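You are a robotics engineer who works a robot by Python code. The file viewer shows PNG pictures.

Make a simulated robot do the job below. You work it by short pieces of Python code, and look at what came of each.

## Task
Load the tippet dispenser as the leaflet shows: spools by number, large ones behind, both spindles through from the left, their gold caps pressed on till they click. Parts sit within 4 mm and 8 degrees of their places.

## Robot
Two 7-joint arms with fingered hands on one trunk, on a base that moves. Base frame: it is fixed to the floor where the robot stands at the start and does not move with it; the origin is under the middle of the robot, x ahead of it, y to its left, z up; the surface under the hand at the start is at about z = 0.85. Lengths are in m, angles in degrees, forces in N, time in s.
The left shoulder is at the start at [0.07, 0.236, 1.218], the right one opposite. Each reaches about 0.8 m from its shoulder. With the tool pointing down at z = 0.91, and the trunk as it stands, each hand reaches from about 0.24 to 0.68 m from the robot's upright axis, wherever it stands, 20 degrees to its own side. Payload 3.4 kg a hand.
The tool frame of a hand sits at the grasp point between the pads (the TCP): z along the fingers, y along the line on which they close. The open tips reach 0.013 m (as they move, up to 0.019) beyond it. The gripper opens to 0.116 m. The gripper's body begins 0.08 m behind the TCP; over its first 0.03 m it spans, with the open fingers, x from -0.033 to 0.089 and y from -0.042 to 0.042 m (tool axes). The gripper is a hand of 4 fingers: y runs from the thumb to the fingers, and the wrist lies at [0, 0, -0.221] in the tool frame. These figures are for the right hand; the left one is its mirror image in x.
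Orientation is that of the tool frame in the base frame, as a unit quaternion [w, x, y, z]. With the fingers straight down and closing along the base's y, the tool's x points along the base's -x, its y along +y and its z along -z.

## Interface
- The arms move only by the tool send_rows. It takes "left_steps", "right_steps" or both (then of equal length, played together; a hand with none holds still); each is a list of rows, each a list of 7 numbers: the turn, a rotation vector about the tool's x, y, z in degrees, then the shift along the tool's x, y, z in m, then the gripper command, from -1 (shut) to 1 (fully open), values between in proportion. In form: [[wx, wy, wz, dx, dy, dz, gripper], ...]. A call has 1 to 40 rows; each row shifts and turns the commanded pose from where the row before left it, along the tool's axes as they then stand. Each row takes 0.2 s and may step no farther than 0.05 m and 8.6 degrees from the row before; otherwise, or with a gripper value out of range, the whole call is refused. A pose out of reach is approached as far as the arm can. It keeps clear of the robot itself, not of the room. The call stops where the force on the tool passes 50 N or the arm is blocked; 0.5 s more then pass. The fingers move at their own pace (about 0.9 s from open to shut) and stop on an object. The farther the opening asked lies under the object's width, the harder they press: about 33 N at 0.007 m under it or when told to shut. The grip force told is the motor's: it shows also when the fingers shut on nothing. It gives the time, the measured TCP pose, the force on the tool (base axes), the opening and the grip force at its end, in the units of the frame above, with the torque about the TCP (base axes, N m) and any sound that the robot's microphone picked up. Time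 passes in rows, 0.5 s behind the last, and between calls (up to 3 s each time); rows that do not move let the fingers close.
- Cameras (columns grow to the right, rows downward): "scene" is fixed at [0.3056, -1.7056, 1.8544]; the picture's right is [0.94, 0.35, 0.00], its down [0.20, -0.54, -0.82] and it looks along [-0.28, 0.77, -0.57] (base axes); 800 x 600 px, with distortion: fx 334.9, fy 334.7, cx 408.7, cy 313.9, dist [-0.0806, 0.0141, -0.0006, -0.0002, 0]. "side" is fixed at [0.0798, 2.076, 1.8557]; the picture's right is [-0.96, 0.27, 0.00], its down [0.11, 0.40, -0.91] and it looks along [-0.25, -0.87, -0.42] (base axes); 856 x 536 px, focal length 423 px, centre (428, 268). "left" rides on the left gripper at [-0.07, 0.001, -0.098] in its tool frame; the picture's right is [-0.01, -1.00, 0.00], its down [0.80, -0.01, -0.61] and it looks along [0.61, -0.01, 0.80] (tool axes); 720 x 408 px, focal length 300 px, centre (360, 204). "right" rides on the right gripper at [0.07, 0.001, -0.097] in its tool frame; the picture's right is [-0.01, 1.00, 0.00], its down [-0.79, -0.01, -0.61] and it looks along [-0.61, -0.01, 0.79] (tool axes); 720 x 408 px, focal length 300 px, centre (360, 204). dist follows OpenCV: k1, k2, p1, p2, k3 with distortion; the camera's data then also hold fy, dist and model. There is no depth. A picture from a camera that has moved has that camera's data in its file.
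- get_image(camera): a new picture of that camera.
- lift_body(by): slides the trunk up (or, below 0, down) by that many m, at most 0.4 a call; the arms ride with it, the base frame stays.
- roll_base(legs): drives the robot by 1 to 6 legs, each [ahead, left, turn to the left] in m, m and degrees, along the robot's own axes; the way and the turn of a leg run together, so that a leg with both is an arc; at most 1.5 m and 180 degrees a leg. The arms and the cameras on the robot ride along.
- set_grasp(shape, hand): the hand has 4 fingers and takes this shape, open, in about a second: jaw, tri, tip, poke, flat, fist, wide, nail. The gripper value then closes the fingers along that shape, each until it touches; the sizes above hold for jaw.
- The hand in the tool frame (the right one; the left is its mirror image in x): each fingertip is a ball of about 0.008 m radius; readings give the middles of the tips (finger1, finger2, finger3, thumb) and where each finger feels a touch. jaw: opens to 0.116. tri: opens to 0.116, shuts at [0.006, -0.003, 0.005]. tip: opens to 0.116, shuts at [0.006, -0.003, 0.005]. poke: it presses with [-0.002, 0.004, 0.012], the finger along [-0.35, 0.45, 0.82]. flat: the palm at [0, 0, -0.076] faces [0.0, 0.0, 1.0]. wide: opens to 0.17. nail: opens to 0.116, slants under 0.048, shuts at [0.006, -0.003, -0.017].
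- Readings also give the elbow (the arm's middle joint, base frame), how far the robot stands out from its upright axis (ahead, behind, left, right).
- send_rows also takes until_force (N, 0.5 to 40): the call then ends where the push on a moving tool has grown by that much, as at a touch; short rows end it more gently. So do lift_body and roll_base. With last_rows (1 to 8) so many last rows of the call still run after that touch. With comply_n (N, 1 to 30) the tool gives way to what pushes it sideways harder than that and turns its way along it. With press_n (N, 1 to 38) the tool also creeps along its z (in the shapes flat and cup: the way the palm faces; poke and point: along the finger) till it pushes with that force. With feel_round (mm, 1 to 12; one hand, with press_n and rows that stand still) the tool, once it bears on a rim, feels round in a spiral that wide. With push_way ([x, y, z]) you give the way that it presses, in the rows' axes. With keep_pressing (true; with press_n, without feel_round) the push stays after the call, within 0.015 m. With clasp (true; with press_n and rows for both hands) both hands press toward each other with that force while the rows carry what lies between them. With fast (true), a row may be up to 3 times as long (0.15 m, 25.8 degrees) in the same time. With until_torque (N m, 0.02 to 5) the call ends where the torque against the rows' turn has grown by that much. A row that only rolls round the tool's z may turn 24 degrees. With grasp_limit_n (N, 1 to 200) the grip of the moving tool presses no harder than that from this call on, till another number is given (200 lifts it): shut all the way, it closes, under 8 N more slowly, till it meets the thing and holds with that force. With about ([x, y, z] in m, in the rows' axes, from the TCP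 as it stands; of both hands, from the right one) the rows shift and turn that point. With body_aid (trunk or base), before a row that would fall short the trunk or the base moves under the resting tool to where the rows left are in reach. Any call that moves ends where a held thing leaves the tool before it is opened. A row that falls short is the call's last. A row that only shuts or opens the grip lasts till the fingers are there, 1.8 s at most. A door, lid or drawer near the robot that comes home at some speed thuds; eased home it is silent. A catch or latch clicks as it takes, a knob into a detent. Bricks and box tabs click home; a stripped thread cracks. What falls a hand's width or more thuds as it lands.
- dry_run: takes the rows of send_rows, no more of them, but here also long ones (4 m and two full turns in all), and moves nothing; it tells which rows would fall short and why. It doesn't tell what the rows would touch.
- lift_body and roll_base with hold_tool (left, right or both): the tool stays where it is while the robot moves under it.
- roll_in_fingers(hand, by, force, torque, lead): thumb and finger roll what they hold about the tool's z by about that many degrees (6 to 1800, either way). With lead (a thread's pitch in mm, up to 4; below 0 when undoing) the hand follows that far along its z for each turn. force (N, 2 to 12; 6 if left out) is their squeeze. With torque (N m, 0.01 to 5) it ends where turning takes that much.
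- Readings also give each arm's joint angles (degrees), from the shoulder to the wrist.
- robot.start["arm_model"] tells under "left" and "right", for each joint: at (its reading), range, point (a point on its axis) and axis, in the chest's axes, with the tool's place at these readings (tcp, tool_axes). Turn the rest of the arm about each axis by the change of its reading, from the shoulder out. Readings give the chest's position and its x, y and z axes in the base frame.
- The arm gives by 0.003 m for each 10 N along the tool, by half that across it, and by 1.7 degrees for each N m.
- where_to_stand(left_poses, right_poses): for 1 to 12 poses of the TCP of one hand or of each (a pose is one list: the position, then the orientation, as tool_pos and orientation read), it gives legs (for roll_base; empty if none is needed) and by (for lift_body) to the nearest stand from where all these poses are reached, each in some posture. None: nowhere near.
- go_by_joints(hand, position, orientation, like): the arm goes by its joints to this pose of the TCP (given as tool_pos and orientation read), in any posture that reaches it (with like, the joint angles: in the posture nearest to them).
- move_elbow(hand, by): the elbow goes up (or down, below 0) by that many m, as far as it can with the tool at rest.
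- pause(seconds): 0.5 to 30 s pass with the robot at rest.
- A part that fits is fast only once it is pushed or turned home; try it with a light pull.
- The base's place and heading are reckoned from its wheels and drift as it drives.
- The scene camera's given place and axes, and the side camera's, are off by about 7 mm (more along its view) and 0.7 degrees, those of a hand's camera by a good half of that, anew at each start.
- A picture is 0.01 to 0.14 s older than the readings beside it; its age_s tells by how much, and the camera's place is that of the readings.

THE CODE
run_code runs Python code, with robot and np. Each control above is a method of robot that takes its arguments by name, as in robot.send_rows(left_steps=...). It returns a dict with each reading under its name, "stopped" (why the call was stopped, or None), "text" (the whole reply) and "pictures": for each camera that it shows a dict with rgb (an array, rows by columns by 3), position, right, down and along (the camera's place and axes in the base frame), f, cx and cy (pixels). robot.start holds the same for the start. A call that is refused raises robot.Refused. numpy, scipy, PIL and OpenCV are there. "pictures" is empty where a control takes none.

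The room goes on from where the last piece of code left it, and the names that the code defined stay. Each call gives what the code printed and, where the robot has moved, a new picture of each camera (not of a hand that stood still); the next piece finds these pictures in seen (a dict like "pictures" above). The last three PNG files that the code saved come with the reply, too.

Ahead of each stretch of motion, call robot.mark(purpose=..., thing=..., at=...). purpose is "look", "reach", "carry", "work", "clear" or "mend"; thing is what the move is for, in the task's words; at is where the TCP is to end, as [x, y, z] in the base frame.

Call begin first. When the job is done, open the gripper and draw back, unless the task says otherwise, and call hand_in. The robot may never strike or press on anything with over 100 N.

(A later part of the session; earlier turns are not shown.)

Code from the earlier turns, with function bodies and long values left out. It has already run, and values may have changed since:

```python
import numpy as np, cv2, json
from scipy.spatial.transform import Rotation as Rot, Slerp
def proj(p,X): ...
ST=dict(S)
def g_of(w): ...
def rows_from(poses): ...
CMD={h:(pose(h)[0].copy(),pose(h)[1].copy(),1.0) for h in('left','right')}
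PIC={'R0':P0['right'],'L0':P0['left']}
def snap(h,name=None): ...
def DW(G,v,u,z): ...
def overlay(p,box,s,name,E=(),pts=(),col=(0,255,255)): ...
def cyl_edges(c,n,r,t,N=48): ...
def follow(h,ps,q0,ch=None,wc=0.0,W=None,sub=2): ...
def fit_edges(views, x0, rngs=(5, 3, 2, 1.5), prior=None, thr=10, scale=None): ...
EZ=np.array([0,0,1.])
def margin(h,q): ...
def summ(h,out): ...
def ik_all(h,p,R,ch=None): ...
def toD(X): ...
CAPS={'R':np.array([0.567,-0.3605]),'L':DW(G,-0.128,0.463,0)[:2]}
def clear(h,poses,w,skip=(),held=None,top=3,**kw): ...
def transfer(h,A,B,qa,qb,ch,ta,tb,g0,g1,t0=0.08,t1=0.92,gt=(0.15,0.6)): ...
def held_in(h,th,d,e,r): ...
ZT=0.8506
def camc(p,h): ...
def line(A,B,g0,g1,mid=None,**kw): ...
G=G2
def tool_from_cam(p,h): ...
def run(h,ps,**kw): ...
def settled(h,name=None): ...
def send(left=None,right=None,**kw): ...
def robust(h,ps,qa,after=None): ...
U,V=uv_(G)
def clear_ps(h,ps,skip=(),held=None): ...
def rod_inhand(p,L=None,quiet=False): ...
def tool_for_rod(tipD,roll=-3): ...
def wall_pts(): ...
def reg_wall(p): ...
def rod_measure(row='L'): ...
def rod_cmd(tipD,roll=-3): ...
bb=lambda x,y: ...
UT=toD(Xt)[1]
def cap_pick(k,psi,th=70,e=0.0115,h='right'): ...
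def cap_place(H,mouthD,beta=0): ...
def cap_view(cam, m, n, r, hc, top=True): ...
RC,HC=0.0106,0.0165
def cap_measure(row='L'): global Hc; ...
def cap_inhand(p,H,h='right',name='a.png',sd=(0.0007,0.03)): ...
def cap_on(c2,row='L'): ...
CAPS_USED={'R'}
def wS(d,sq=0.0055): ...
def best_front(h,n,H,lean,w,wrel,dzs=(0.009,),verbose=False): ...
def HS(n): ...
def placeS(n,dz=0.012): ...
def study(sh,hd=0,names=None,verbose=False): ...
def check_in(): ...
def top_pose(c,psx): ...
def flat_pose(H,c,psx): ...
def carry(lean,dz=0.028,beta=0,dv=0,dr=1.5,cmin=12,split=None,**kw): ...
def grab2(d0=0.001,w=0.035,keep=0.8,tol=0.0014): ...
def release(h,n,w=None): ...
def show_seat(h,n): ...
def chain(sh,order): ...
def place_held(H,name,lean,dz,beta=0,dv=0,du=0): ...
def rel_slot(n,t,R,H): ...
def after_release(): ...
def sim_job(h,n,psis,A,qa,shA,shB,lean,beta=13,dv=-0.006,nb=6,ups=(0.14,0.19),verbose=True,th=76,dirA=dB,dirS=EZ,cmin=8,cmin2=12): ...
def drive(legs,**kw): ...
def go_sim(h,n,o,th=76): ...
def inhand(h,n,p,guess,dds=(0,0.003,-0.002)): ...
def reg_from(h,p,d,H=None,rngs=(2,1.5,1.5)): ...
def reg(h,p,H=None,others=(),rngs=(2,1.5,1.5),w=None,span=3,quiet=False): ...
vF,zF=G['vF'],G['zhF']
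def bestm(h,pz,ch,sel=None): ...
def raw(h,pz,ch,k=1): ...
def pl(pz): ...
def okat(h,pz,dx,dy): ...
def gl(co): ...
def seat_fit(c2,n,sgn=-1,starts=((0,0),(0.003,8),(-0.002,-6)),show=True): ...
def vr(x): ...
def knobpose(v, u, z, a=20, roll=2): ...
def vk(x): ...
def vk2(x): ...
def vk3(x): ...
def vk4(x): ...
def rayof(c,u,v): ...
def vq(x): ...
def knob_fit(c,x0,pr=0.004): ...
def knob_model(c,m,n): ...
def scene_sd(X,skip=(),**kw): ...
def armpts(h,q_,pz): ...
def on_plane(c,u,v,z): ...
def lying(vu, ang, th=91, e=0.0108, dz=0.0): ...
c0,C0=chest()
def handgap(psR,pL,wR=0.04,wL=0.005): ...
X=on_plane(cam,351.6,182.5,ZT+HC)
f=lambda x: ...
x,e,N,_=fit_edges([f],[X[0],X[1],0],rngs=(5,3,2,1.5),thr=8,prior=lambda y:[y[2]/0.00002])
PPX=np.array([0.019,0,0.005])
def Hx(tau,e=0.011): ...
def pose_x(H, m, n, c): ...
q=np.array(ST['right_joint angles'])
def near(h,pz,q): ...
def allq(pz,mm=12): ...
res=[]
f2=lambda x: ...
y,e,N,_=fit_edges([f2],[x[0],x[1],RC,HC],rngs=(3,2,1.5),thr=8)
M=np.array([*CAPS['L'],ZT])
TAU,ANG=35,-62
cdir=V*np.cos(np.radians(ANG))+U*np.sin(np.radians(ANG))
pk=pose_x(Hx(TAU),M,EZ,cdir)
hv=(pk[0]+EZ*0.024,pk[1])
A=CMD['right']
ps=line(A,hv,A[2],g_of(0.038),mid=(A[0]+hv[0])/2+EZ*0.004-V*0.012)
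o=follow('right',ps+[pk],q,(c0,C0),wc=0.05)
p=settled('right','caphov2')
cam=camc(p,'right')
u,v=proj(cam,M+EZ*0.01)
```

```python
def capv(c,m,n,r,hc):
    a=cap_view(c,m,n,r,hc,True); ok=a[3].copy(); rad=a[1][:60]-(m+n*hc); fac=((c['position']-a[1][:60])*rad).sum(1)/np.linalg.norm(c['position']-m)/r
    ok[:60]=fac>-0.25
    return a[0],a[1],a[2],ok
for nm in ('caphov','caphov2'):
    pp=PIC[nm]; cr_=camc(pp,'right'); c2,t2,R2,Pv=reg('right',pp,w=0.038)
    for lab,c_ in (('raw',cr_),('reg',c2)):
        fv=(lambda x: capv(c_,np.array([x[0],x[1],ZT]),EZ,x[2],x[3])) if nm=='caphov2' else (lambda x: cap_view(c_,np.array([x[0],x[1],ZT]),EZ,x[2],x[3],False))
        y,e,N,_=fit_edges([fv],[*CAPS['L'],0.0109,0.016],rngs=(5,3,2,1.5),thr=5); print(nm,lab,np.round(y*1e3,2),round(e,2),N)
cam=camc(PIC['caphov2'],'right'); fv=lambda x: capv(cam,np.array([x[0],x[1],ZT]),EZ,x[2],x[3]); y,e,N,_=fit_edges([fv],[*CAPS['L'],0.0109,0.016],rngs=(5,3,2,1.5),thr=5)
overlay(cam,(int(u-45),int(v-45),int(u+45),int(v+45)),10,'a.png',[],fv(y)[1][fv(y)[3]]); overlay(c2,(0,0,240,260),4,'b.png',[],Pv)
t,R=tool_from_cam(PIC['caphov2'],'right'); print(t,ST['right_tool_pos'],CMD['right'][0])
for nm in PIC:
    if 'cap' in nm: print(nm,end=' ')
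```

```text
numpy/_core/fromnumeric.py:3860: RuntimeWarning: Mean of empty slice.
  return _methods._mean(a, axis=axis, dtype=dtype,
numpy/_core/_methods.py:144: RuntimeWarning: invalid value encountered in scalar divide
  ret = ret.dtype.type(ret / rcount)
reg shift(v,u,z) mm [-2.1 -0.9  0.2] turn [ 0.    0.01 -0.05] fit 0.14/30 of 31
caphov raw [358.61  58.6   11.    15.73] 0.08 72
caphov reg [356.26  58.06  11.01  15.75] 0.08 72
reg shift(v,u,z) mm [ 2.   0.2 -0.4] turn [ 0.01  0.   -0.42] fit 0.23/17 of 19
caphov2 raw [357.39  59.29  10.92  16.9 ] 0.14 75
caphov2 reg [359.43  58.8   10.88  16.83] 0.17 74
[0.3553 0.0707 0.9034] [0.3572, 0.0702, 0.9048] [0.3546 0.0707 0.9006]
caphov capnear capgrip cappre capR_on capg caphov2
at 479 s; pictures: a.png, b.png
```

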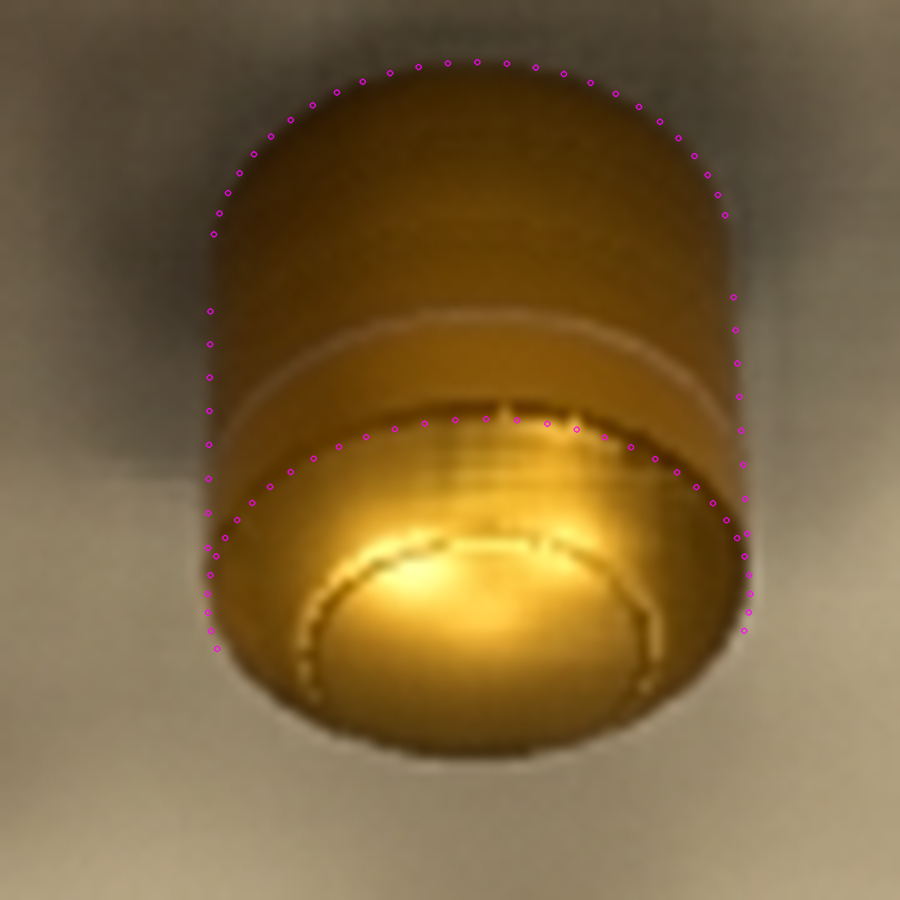

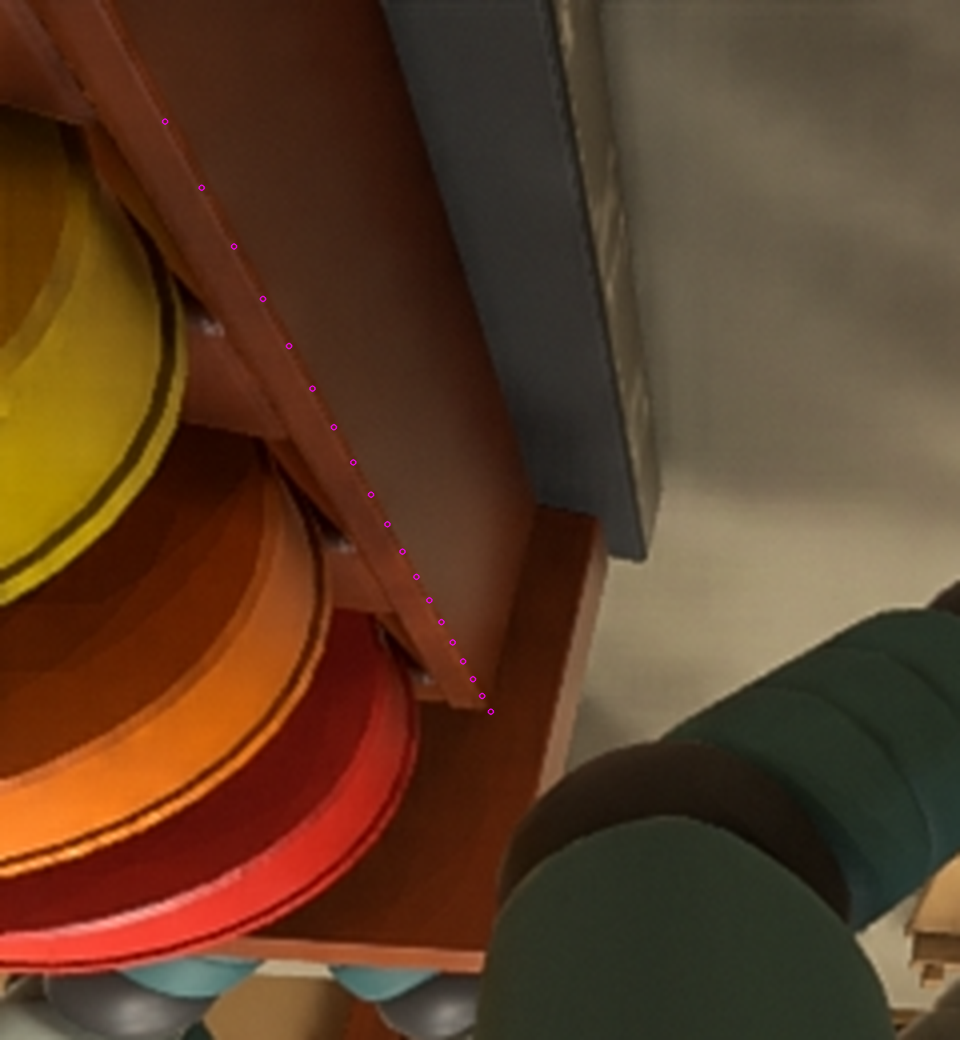

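```python
RC=0.0109; HC=0.0165; M=np.array([0.3577,0.0591,ZT]); err=t-CMD['right'][0]
pk=pose_x(Hx(TAU,0.0113),M,EZ,cdir); pk=(pk[0]-0.8*err,pk[1]); g=CMD['right'][2]
ps=line(CMD['right'],pk,g,g_of(0.034),mid=pk[0]+EZ*0.012); r=run('right',ps)
def capx_table(nm,name='a.png'):
    p=settled('right',nm); cam=camc(p,'right'); t,R=tool_from_cam(p,'right')
    def fv(x):
        a=capv(cam,np.array([x[0],x[1],ZT+x[2]]),EZ,RC,0.0168); Pt=(a[1]-t)@R
        return a[0],a[1],a[2],a[3]&((np.abs(Pt[:,1])<0.8*RC)|(ST['right_opening']>0.028))
    out=[]
    for sd in (0.00002,0.001):
        y,e,N,_=fit_edges([fv],[M[0],M[1],0],rngs=(5,3,2,1.5),thr=5,prior=lambda y:[y[2]/sd*0.3]); m=R.T@(np.array([y[0],y[1],ZT+y[2]])-t); n=R.T@EZ; o=m-PPX; f_=np.array([1.,0,0])-n*n[0]; f_/=np.linalg.norm(f_)
        print('cap',np.round(y*1e3,1),'d %.1f e %.1f y %.1f tau %.1f fit %.2f/%d'%(o@f_*1e3,-o@n*1e3,(o-n*(o@n))[1]*1e3,np.degrees(np.arccos(-n[2])),e,N)); out.append((m,n,RC))
    u,v=proj(cam,t+R@PPX); E=cyl_edges(np.array([y[0],y[1],ZT+y[2]+HC/2]),EZ,RC,HC)
    overlay(cam,(int(u-65),int(v-50),int(u+65),int(v+50)),8,name,E,[t+R@(PPX+[0,s,0]) for s in np.linspace(-0.02,0.02,9)]); return out
oo=capx_table('capnear2')
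```

```text
right t 479.7 stopped None pos [0.3548 0.0699 0.8775] err mm [ 1.6 -1.2  2.8] deg [-0.2  0.2  0.6] F [-0.2, 1.0, 0.6] open 0.0331 grip 0.1 q [48.3, 78.4, -76.5, 120.9, -75.4, 59.5, 11.0]
cap [358.5  59.7   0. ] d -2.5 e 12.9 y -0.2 tau 34.8 fit 0.23/76
cap [358.7  59.3   0.3] d -2.0 e 12.5 y -0.3 tau 34.8 fit 0.20/76
at 480 s; pictures: scene, right, side, a.png
```

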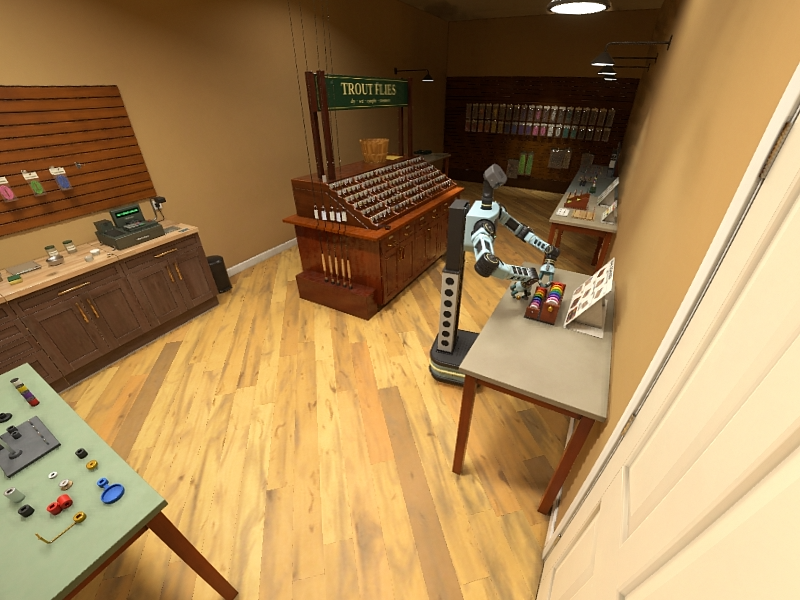

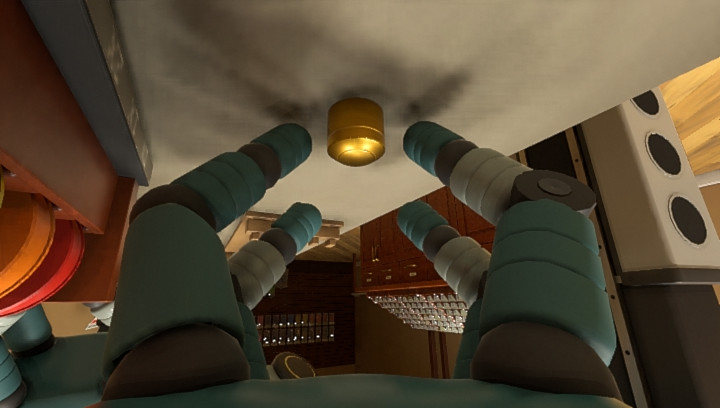

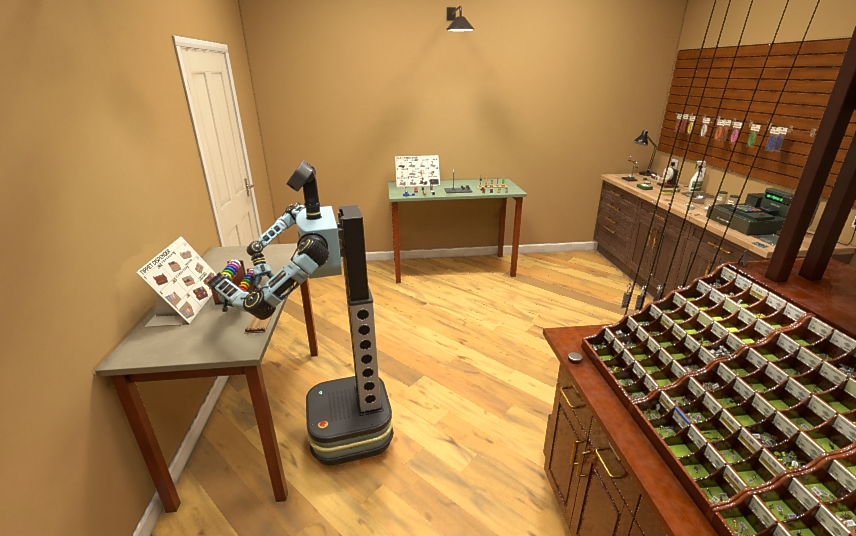

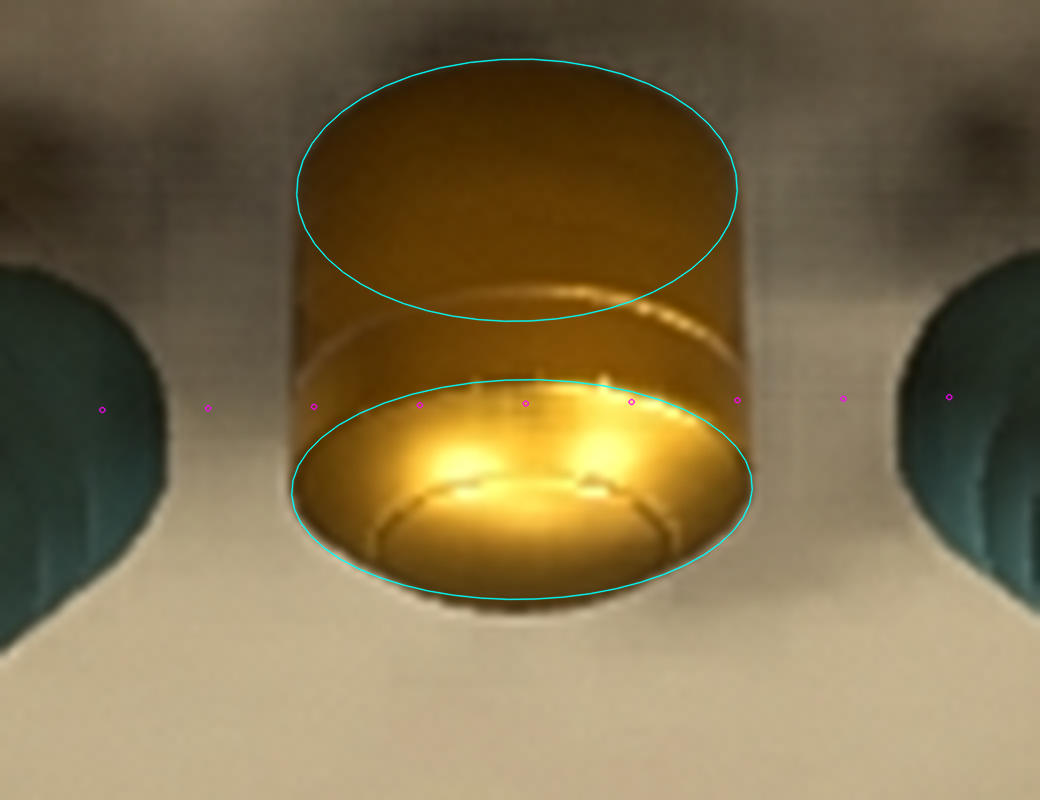

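```python
A=CMD['right']; P1=A[0]-cdir*0.0019-EZ*0.0016
r=send(right=[A,(P1,A[1],g_of(0.029))]); oo=capx_table('capnear2')
```

```text
right t 480.4 stopped None pos [0.3547 0.0731 0.8762] err mm [2.1 0.2 3.1] deg [-0.2  0.2  0.6] F [0.2, -0.1, -0.3] open 0.026 grip 0.1 q [48.2, 78.0, -76.7, 121.0, -75.9, 59.2, 11.5]
cap [359.1  58.   -0. ] d 1.4 e 9.6 y -0.6 tau 34.8 fit 0.38/35
cap [358.2  59.9  -1.6] d -0.8 e 11.2 y -0.4 tau 34.8 fit 0.19/36
at 480 s; pictures: scene, right, side, a.png
```

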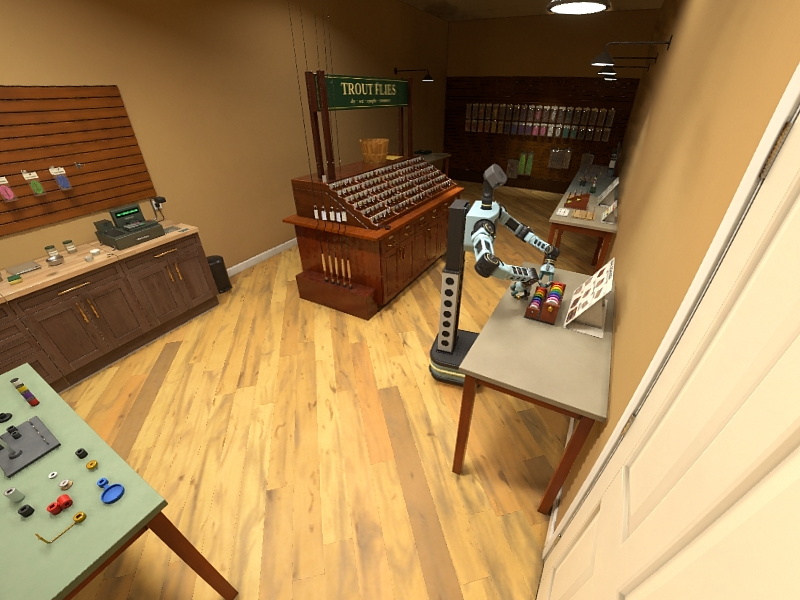

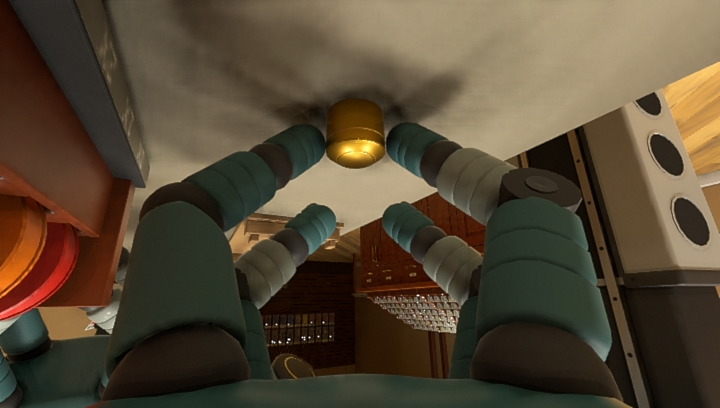

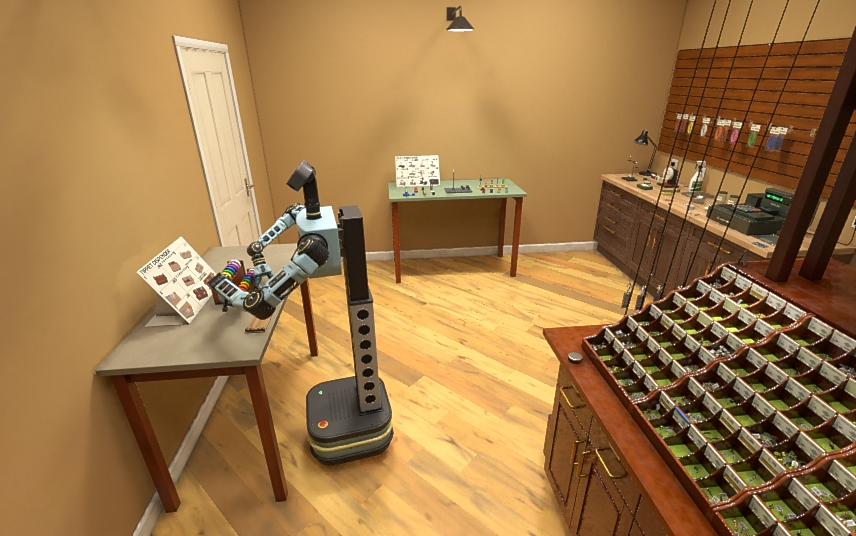

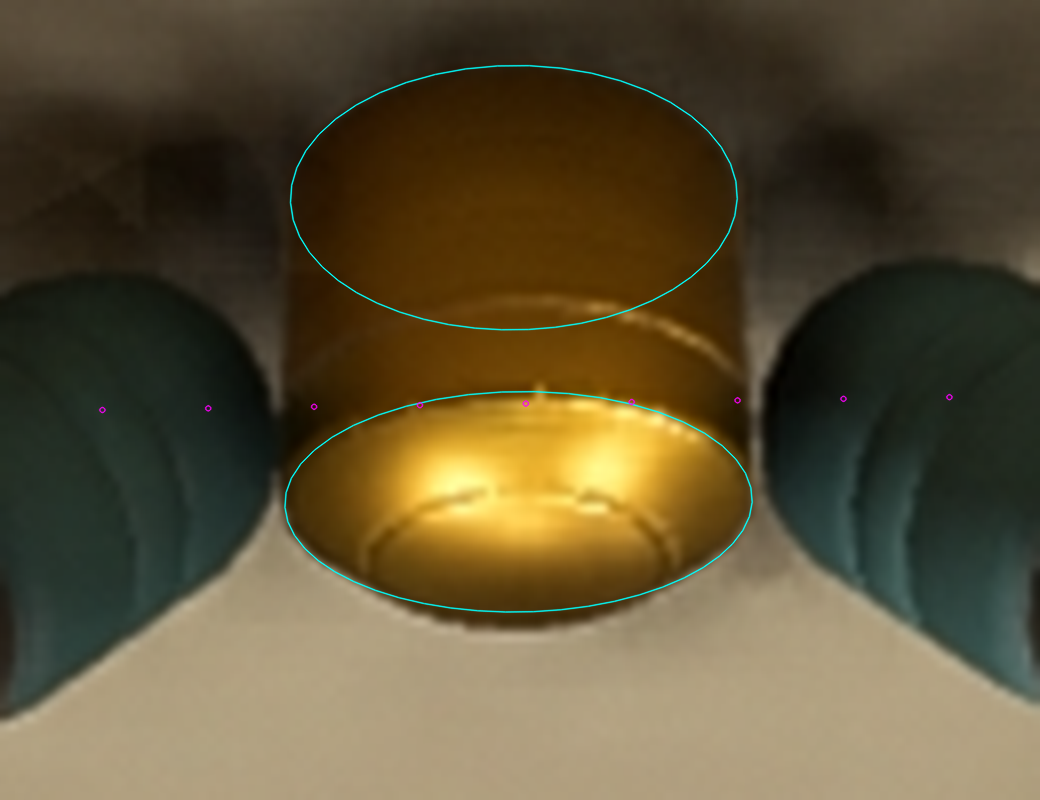

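```python
A=CMD['right']; r=send(right=[A,(A[0],A[1],g_of(0.011))],grasp_limit_n=8); print(ST['right_fingertips'],ST.get('right_touch'))
oo=capx_table('capg2'); print(snap('right') and ST['right_opening'])
```

```text
right t 481.4 stopped None pos [0.3545 0.0732 0.8764] err mm [1.9 0.3 3.3] deg [-0.2  0.1  0.6] F [0.8, -0.7, -0.3] open 0.0169 grip 8.0 q [48.2, 78.1, -76.7, 121.1, -76.0, 59.1, 11.5]
   > right_touch: [[0.0191, 0.0102, 0.0031], -, -, [0.0175, -0.0093, 0.0034]]
[[0.019, 0.0175, 0.0047], [-0.0186, 0.0071, 0.0004], [-0.0185, -0.0074, 0.0009], [0.0181, -0.0166, 0.0041]] [[0.0191, 0.0102, 0.0031], None, None, [0.0175, -0.0093, 0.0034]]
cap [357.3  57.1  -0. ] d 1.7 e 9.8 y 1.1 tau 34.8 fit 0.33/33
cap [356.8  58.3  -1. ] d 0.5 e 10.8 y 1.2 tau 34.8 fit 0.34/37
0.0169
at 481 s; pictures: scene, right, side, a.png
```

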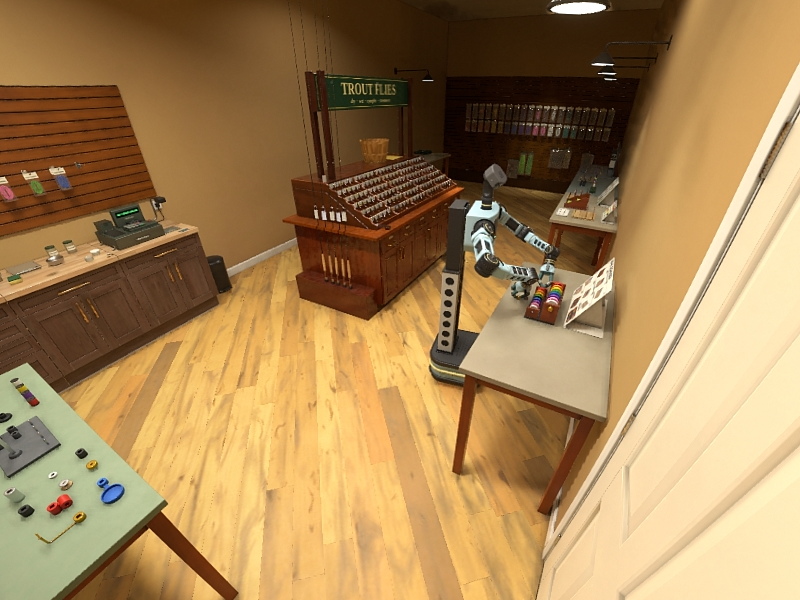

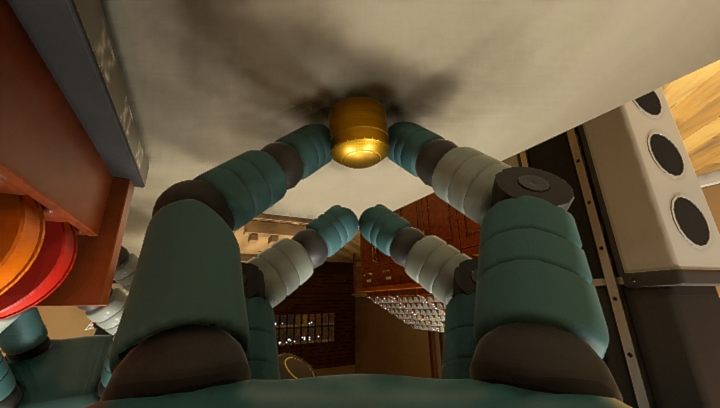

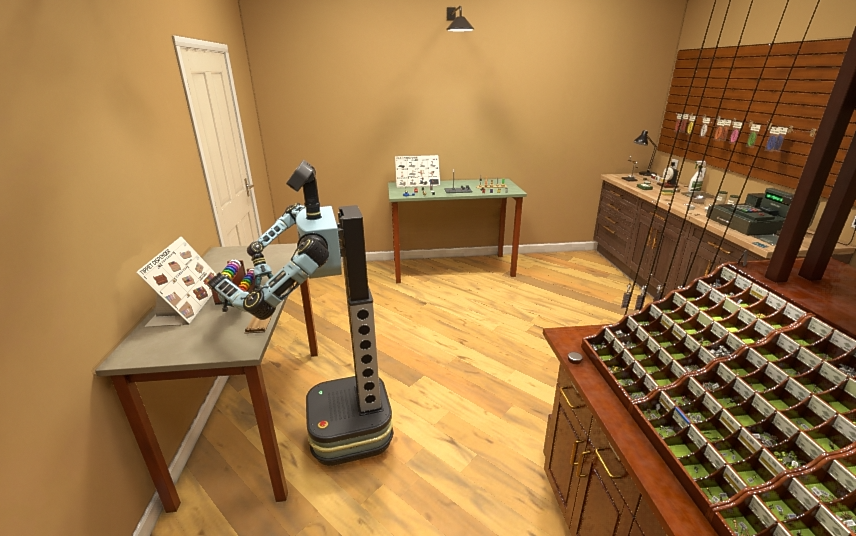

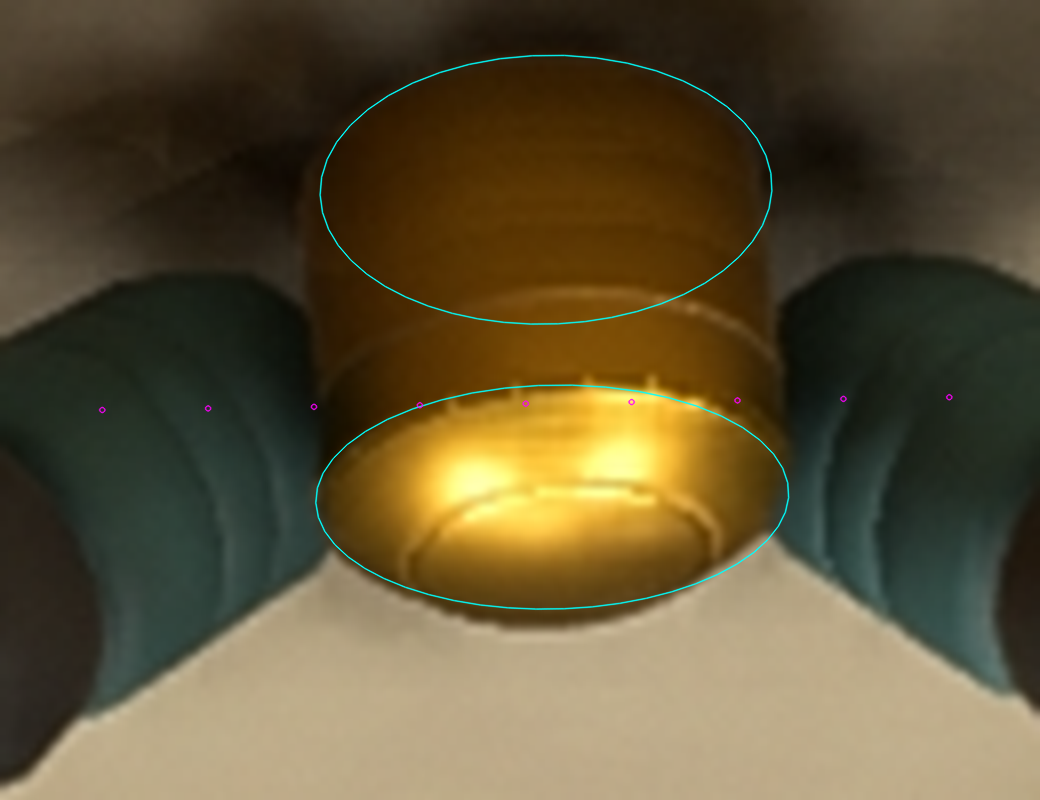

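```python
def capx_hand(p,H,name=None,sd=(0.0006,0.05)):
    cam=camc(p,'right'); t,R=tool_from_cam(p,'right'); m0,n0=H[0],H[1]; a=np.cross([0,1,0],n0); a/=np.linalg.norm(a); c0_=m0+n0*0.011
    def mn(x):
        n=n0+a*x[3]+np.array([0,1.,0])*x[4]; n/=np.linalg.norm(n); return x[:3]-n*0.011,n
    def v(x):
        m,n=mn(x); c=capv(cam,t+R@m,R@n,RC,0.0168); Pl=(c[1]-t)@R; ok=c[3].copy(); ax=(Pl-m)@n
        ok&=(np.abs(Pl[:,1]-m[1])<0.9*RC)|(ax<0.0045); return c[0],c[1],c[2],ok
    x,e,N,_=fit_edges([v],np.r_[c0_,0,0],rngs=(4,3,2,1.5),thr=4,prior=lambda y:np.r_[(y[:3]-c0_)/sd[0],y[3:]/sd[1]]*0.4,scale=[1e-3]*3+[0.03]*2)
    m,n=mn(x); o=m+n*0.011-PPX; f_=np.array([1.,0,0])-n*n[0]; f_/=np.linalg.norm(f_)
    print('cap in hand: tau %.1f side %.1f d %.1f e %.1f y %.1f fit %.2f/%d'%(np.degrees(np.arctan2(-n[0],-n[2])),np.degrees(n[1]),o@f_*1e3,11-o@n*1e3,o[1]*1e3,e,N))
    if name: u,v_=proj(cam,t+R@PPX); overlay(cam,(int(u-65),int(v_-55),int(u+65),int(v_+45)),8,name,[],v(x)[1][v(x)[3]])
    return m,n,RC
Hc=capx_hand(PIC['capg2'],oo[1],'a.png'); CAPS_USED.add('L'); BT=15
def cap_px(H,mD,bt=None):
    b=np.radians(BT if bt is None else bt); return pose_x(H,DW(G,*mD),-U,EZ*np.cos(b)-V*np.sin(b))
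A=CMD['right']; q=ST['right_joint angles']; Bc=cap_px(Hc,(vF-0.003,UT-0.011,zF-0.001)); Bc2=cap_px(Hc,(vF,-G['Lo'],zF)); print(clear('right',[Bc2],0.016,('tipF',),top=4))
Q=allq(Bc,18); qb=Q[np.linalg.norm(Q-q,axis=1).argmin()]; print(np.round(qb)); OPT=[]
for ta,tb in ((EZ*0.06-U*0.02,-U*0.10-V*0.07+EZ*0.01),(EZ*0.07-U*0.03,-U*0.13-V*0.08+EZ*0.015),(EZ*0.08-U*0.02,-U*0.15-V*0.09+EZ*0.02)):
    ps=transfer('right',A,Bc,np.array(q),qb,(c0,C0),ta,tb,A[2],A[2],0.1,0.88); o=follow('right',ps+[Bc2],q,(c0,C0),wc=0.05); u_=summ('right',o)
    cpd=np.array([p_[0]+p_[1]@(Hc[0]+Hc[1]*0.009) for p_ in ps]); cs_=min((float(d_[2:-2].min())-0.015,k) for k,d_ in scene_sd(cpd).items() if k!='table')
    print(len(ps),clear_ps('right',ps[2:]),'cap',cs_,round(u_['m']),u_['j'],round(u_['dq']),np.round(robust('right',ps,q,Bc2),3),np.round(o[-1][0])); OPT.append(ps)
print(np.round([toD(p_[0]+p_[1]@Hc[0]) for p_ in OPT[1]],3))
```

```text
cap in hand: tau 34.8 side 4.0 d 0.4 e 10.8 y 1.0 fit 0.23/55
[(1.7, 'endF'), (11.5, 'table'), (13.9, 'front'), (21.6, 'plate')]
[ 17.  88. -58.  72. -10.  67. 125.]
29 (-0.5, 'endF', 9) cap (0.021503915513835514, 'tipF') 22 4 6 [ 0.    22.402  5.846  5.765] [ 40.  89. -81.  78. -10.  63. 127.]
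29 (2.0, 'endF', 9) cap (0.02241917224184834, 'tipF') 22 4 6 [ 0.    22.326  6.421  5.894] [ 39.  89. -80.  78. -10.  63. 127.]
29 (5.3, 'endF', 9) cap (0.022481812470716726, 'tipF') 22 4 7 [ 0.    22.004  6.581  6.02 ] [ 39.  89. -80.  78. -10.  63. 127.]
[[-0.194  0.048  0.847]
 [-0.194  0.04   0.858]
 [-0.194  0.024  0.868]
 [-0.196  0.008  0.874]
 [-0.198 -0.006  0.878]
 [-0.2   -0.019  0.881]
 [-0.202 -0.032  0.884]
 [-0.203 -0.044  0.887]
 [-0.204 -0.055  0.89 ]
 [-0.205 -0.066  0.892]
 [-0.205 -0.076  0.895]
 [-0.205 -0.086  0.897]
 [-0.204 -0.096  0.9  ]
 [-0.202 -0.105  0.902]
 [-0.2   -0.114  0.904]
 [-0.197 -0.122  0.906]
 [-0.193 -0.13   0.907]
 [-0.188 -0.138  0.909]
 [-0.183 -0.146  0.91 ]
 [-0.177 -0.154  0.911]
 [-0.17  -0.161  0.911]
 [-0.162 -0.168  0.911]
 [-0.152 -0.175  0.911]
 [-0.142 -0.18   0.91 ]
 [-0.13  -0.184  0.909]
 [-0.114 -0.184  0.906]
 [-0.096 -0.172  0.902]
 [-0.089 -0.162  0.9  ]
 [-0.085 -0.156  0.9  ]]
at 481 s; pictures: a.png
```

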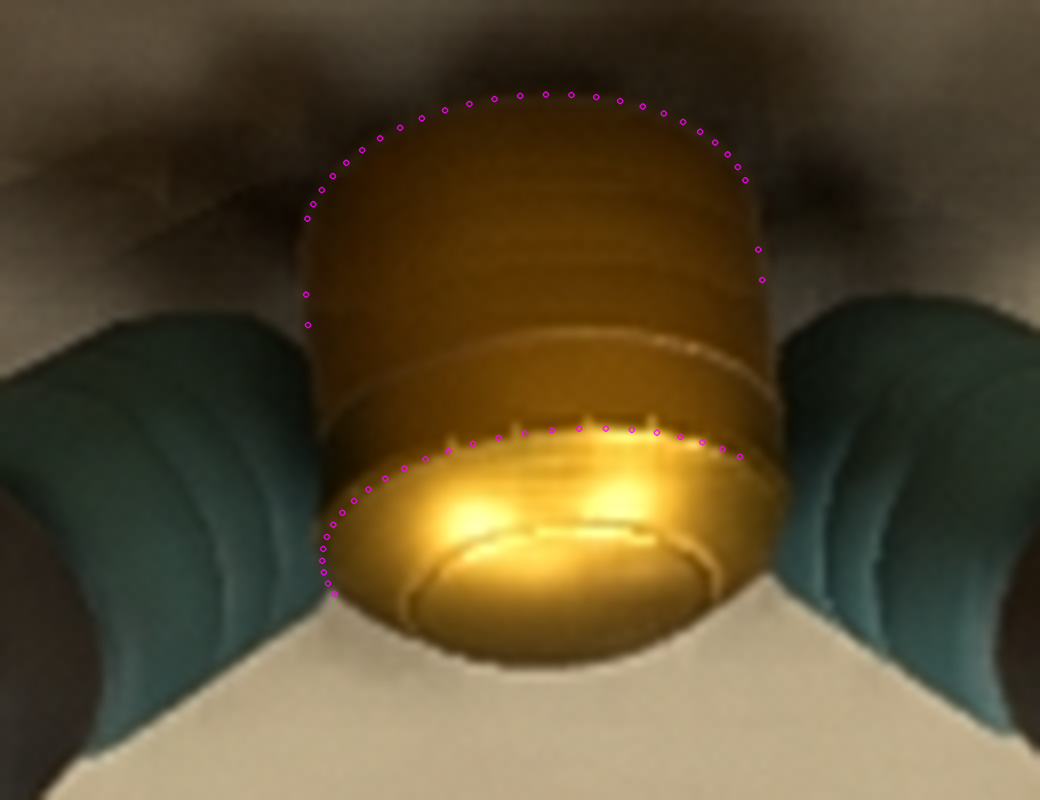

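```python
OPT=[]
for BT in (15,27):
    Bc=cap_px(Hc,(vF-0.003,UT-0.011,zF-0.001)); Bc2=cap_px(Hc,(vF,-G['Lo'],zF)); print('BT',BT,clear('right',[Bc2],0.016,('tipF',),top=3),np.degrees(Rot.from_matrix(Bc[1]@A[1].T).magnitude()))
    Q=allq(Bc,18); qb=Q[np.linalg.norm(Q-q,axis=1).argmin()]
    for z1,v1,u2,v2 in ((0.09,0.02,0.15,0.09),(0.11,0.02,0.15,0.08),(0.09,0.035,0.14,0.08),(0.13,0.01,0.14,0.07)):
        for t0,t1 in ((0.08,0.85),(0.15,0.92)):
            ps=transfer('right',A,Bc,np.array(q),qb,(c0,C0),EZ*z1-U*0.02-V*v1,-U*u2-V*v2+EZ*0.025,A[2],A[2],t0,t1); o=follow('right',ps+[Bc2],q,(c0,C0),wc=0.05); u_=summ('right',o)
            c_=clear_ps('right',ps[2:-2]); print('  ',z1,v1,t0,len(ps),c_,round(u_['m']),u_['j'],round(u_['dq']),round(u_['err'],4)); OPT.append((BT,c_[0],u_['m'],ps))
```

```text
BT 15 [(1.7, 'endF'), (11.5, 'table'), (13.9, 'front')] 170.21747633197904
   0.09 0.02 0.08 30 (14.0, 'table', 25) 21 4 6 0.0
   0.09 0.02 0.15 30 (10.8, 'endF', 9) 20 4 7 0.0
   0.11 0.02 0.08 30 (14.3, 'table', 25) 20 4 6 0.0
   0.11 0.02 0.15 30 (14.1, 'endF', 9) 20 4 6 0.0
   0.09 0.035 0.08 29 (14.6, 'table', 24) 20 4 6 0.0
   0.09 0.035 0.15 30 (13.6, 'endF', 9) 19 4 6 0.0
   0.13 0.01 0.08 30 (14.8, 'table', 25) 20 4 5 0.0
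   0.13 0.01 0.15 30 (14.8, 'table', 25) 20 4 6 0.0
BT 27 [(1.7, 'endF'), (7.3, 'table'), (13.5, 'front')] 178.8414997921016
   0.09 0.02 0.08 29 (10.1, 'table', 24) 21 4 6 0.0
   0.09 0.02 0.15 29 (10.2, 'table', 24) 20 4 6 0.0
   0.11 0.02 0.08 29 (10.4, 'table', 24) 20 4 5 0.0
   0.11 0.02 0.15 29 (10.4, 'table', 24) 20 4 6 0.0
   0.09 0.035 0.08 28 (10.7, 'table', 23) 20 4 6 0.0
   0.09 0.035 0.15 29 (10.5, 'table', 24) 19 4 6 0.0
   0.13 0.01 0.08 29 (10.9, 'table', 24) 20 4 5 0.0
   0.13 0.01 0.15 29 (10.9, 'table', 24) 20 4 6 0.0
at 481 s; pictures: none, as the robot has not moved
```

```python
BT,_,_,ps=OPT[2]; assert BT==15; Bc2=cap_px(Hc,(vF,-G['Lo'],zF))
t_=robot.dry_run(right_steps=rows_from(ps))['text']; assert 'every row' in t_,t_
robot.mark(purpose='carry',thing='gold cap',at=Bc2[0].tolist()); r=send(right=ps[:5]); H0_=Hc
p=settled('right','capm'); Hc=capx_hand(p,Hc,'b.png'); mv=np.linalg.norm(Hc[0]+Hc[1]*0.011-H0_[0]-H0_[1]*0.011); print('moved mm',mv*1e3)
if ST.get('right_touch') and mv<0.001:
    r=send(right=ps[4:]); p=settled('right','cappre'); Hc=capx_hand(p,Hc,'a.png')
```

```text
right t 482.9 stopped None pos [0.3442 0.032  0.9196] err mm [ 2.1 -0.7  2.8] deg [-0.2  0.2  0.4] F [0.3, 0.8, 0.6] open 0.0161 grip 8.0 q [49.8, 88.2, -73.4, 122.4, -63.7, 64.6, 20.8]
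   > right_touch: [[0.0194, 0.011, 0.0036], -, -, [0.0173, -0.0103, 0.003]]
cap in hand: tau 31.6 side 2.8 d 2.2 e 8.9 y 0.8 fit 0.20/50
moved mm 2.6956637857849524
at 483 s; pictures: scene, right, side, b.png
```

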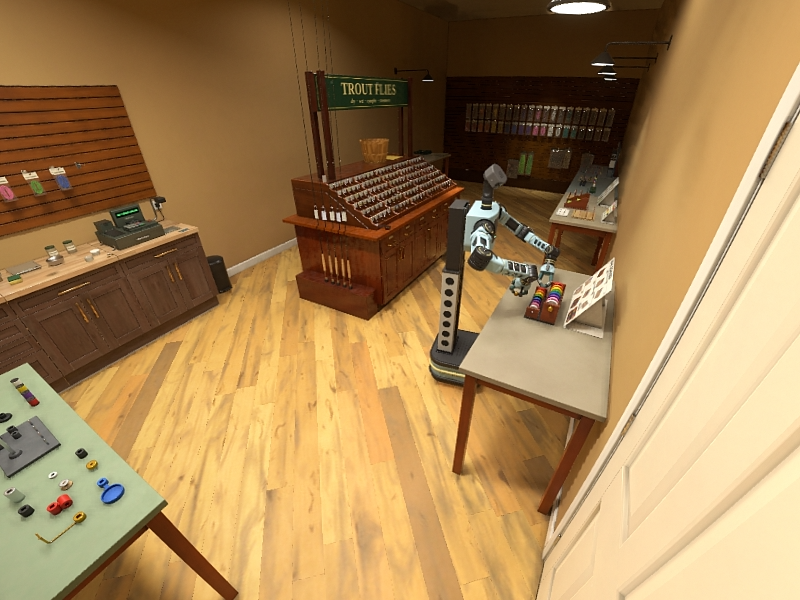

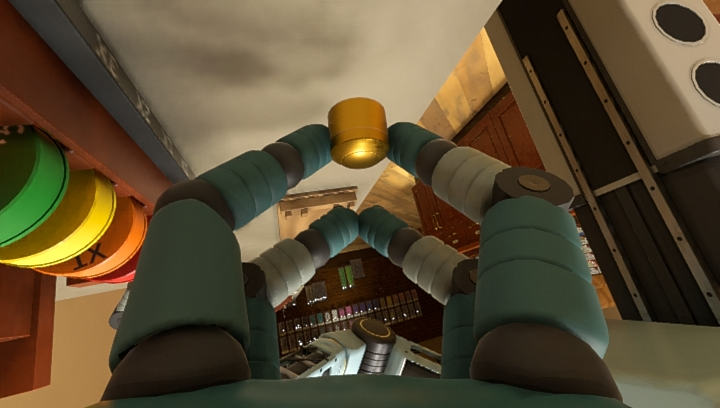

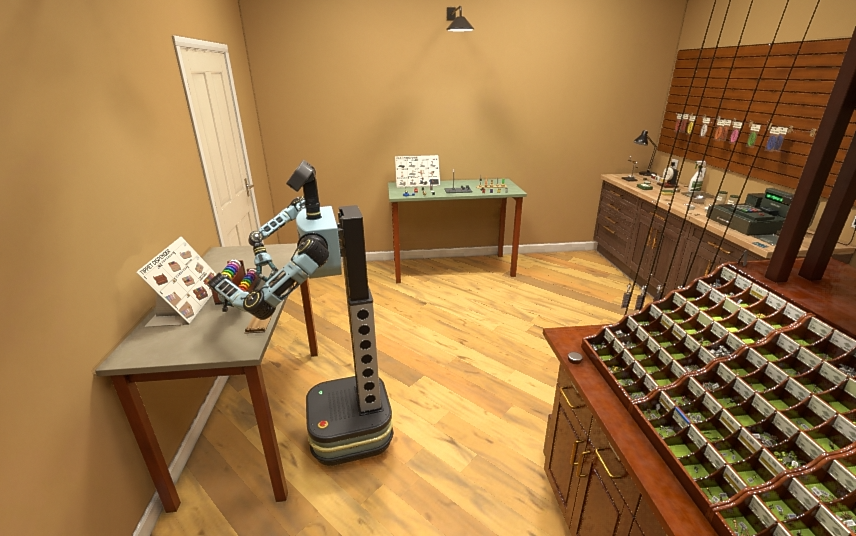

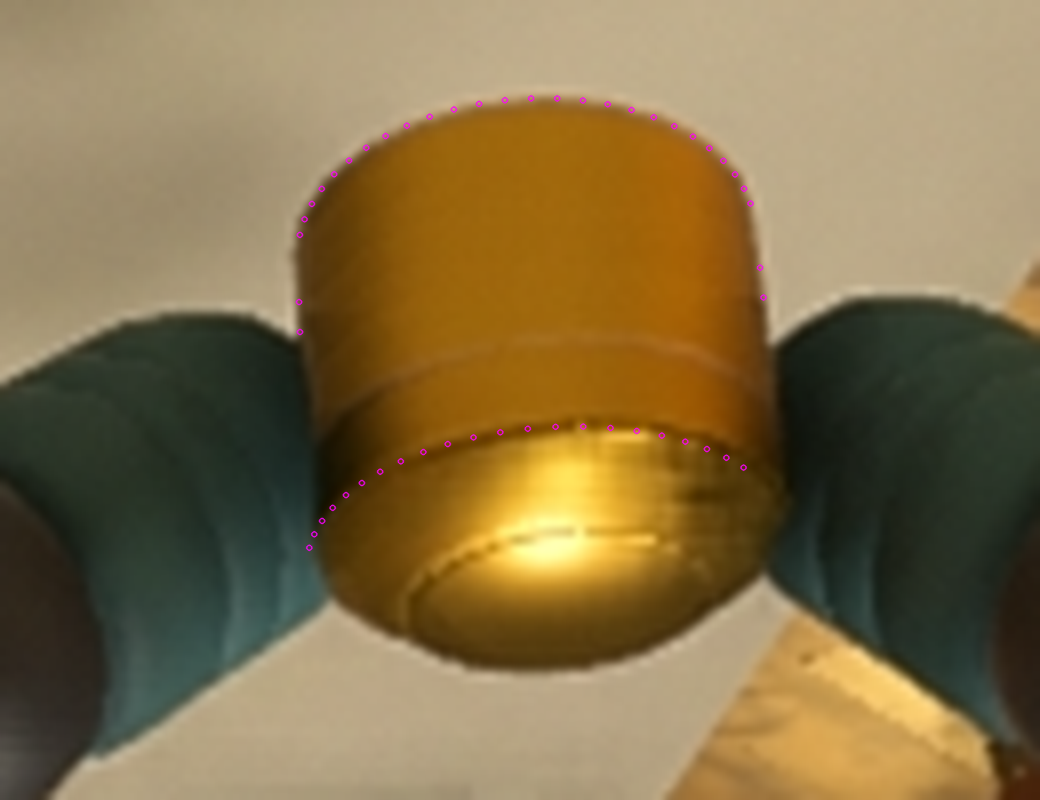

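```python
r=send(right=ps[4:]); p=settled('right','cappre'); print(ST.get('right_touch')); Hc=capx_hand(p,H0_,'a.png')
c2,t2,R2,Pv=reg('right',p,(Hc[0]+Hc[1]*0.01,Hc[1],0.016),w=0.008); m,n,_=Hc; nw=-(R2@n)
print('mouth vs hole (v,u,z) mm',np.round((toD(t2+R2@m)-[vF,-G['Lo'],zF])*1e3,1),'yaw,pitch',np.round(np.degrees([nw@V,nw[2]]),1),'true-aim',np.round((toD(t2)-toD(CMD['right'][0]))*1e3,1))
overlay(c2,(200,0,520,260),3.5,'b.png',cyl_edges(DW(G,vF,-G['Lo'],zF),U,0.0043,0)+cyl_edges(DW(G,vF,UT,zF),U,0.003,0),Pv)
```

```text
right t 488.3 stopped None pos [ 0.4313 -0.1851  0.8904] err mm [ 3.6 -0.5  4. ] deg [-0.4  0.5  0.2] F [0.3, -0.1, -0.4] open 0.015 grip 7.9 q [41.6, 88.7, -82.7, 72.7, -10.5, 67.0, 126.0]
   > right_touch: [[0.0189, 0.0112, 0.0025], -, -, [0.0181, -0.0114, 0.0038]]
[[0.0189, 0.0112, 0.0025], None, None, [0.0181, -0.0114, 0.0038]]
cap in hand: tau 34.9 side 1.3 d 0.5 e 10.9 y 0.2 fit 0.35/47
reg shift(v,u,z) mm [ 0.   4.3 -0.1] turn [ 0.01  0.01 -0.01] fit 0.08/21 of 21
mouth vs hole (v,u,z) mm [  0.7 -20.1   1.8] yaw,pitch [2.4 0.4] true-aim [4.1 3.5 2.9]
at 488 s; pictures: scene, right, side, a.png, b.png
```

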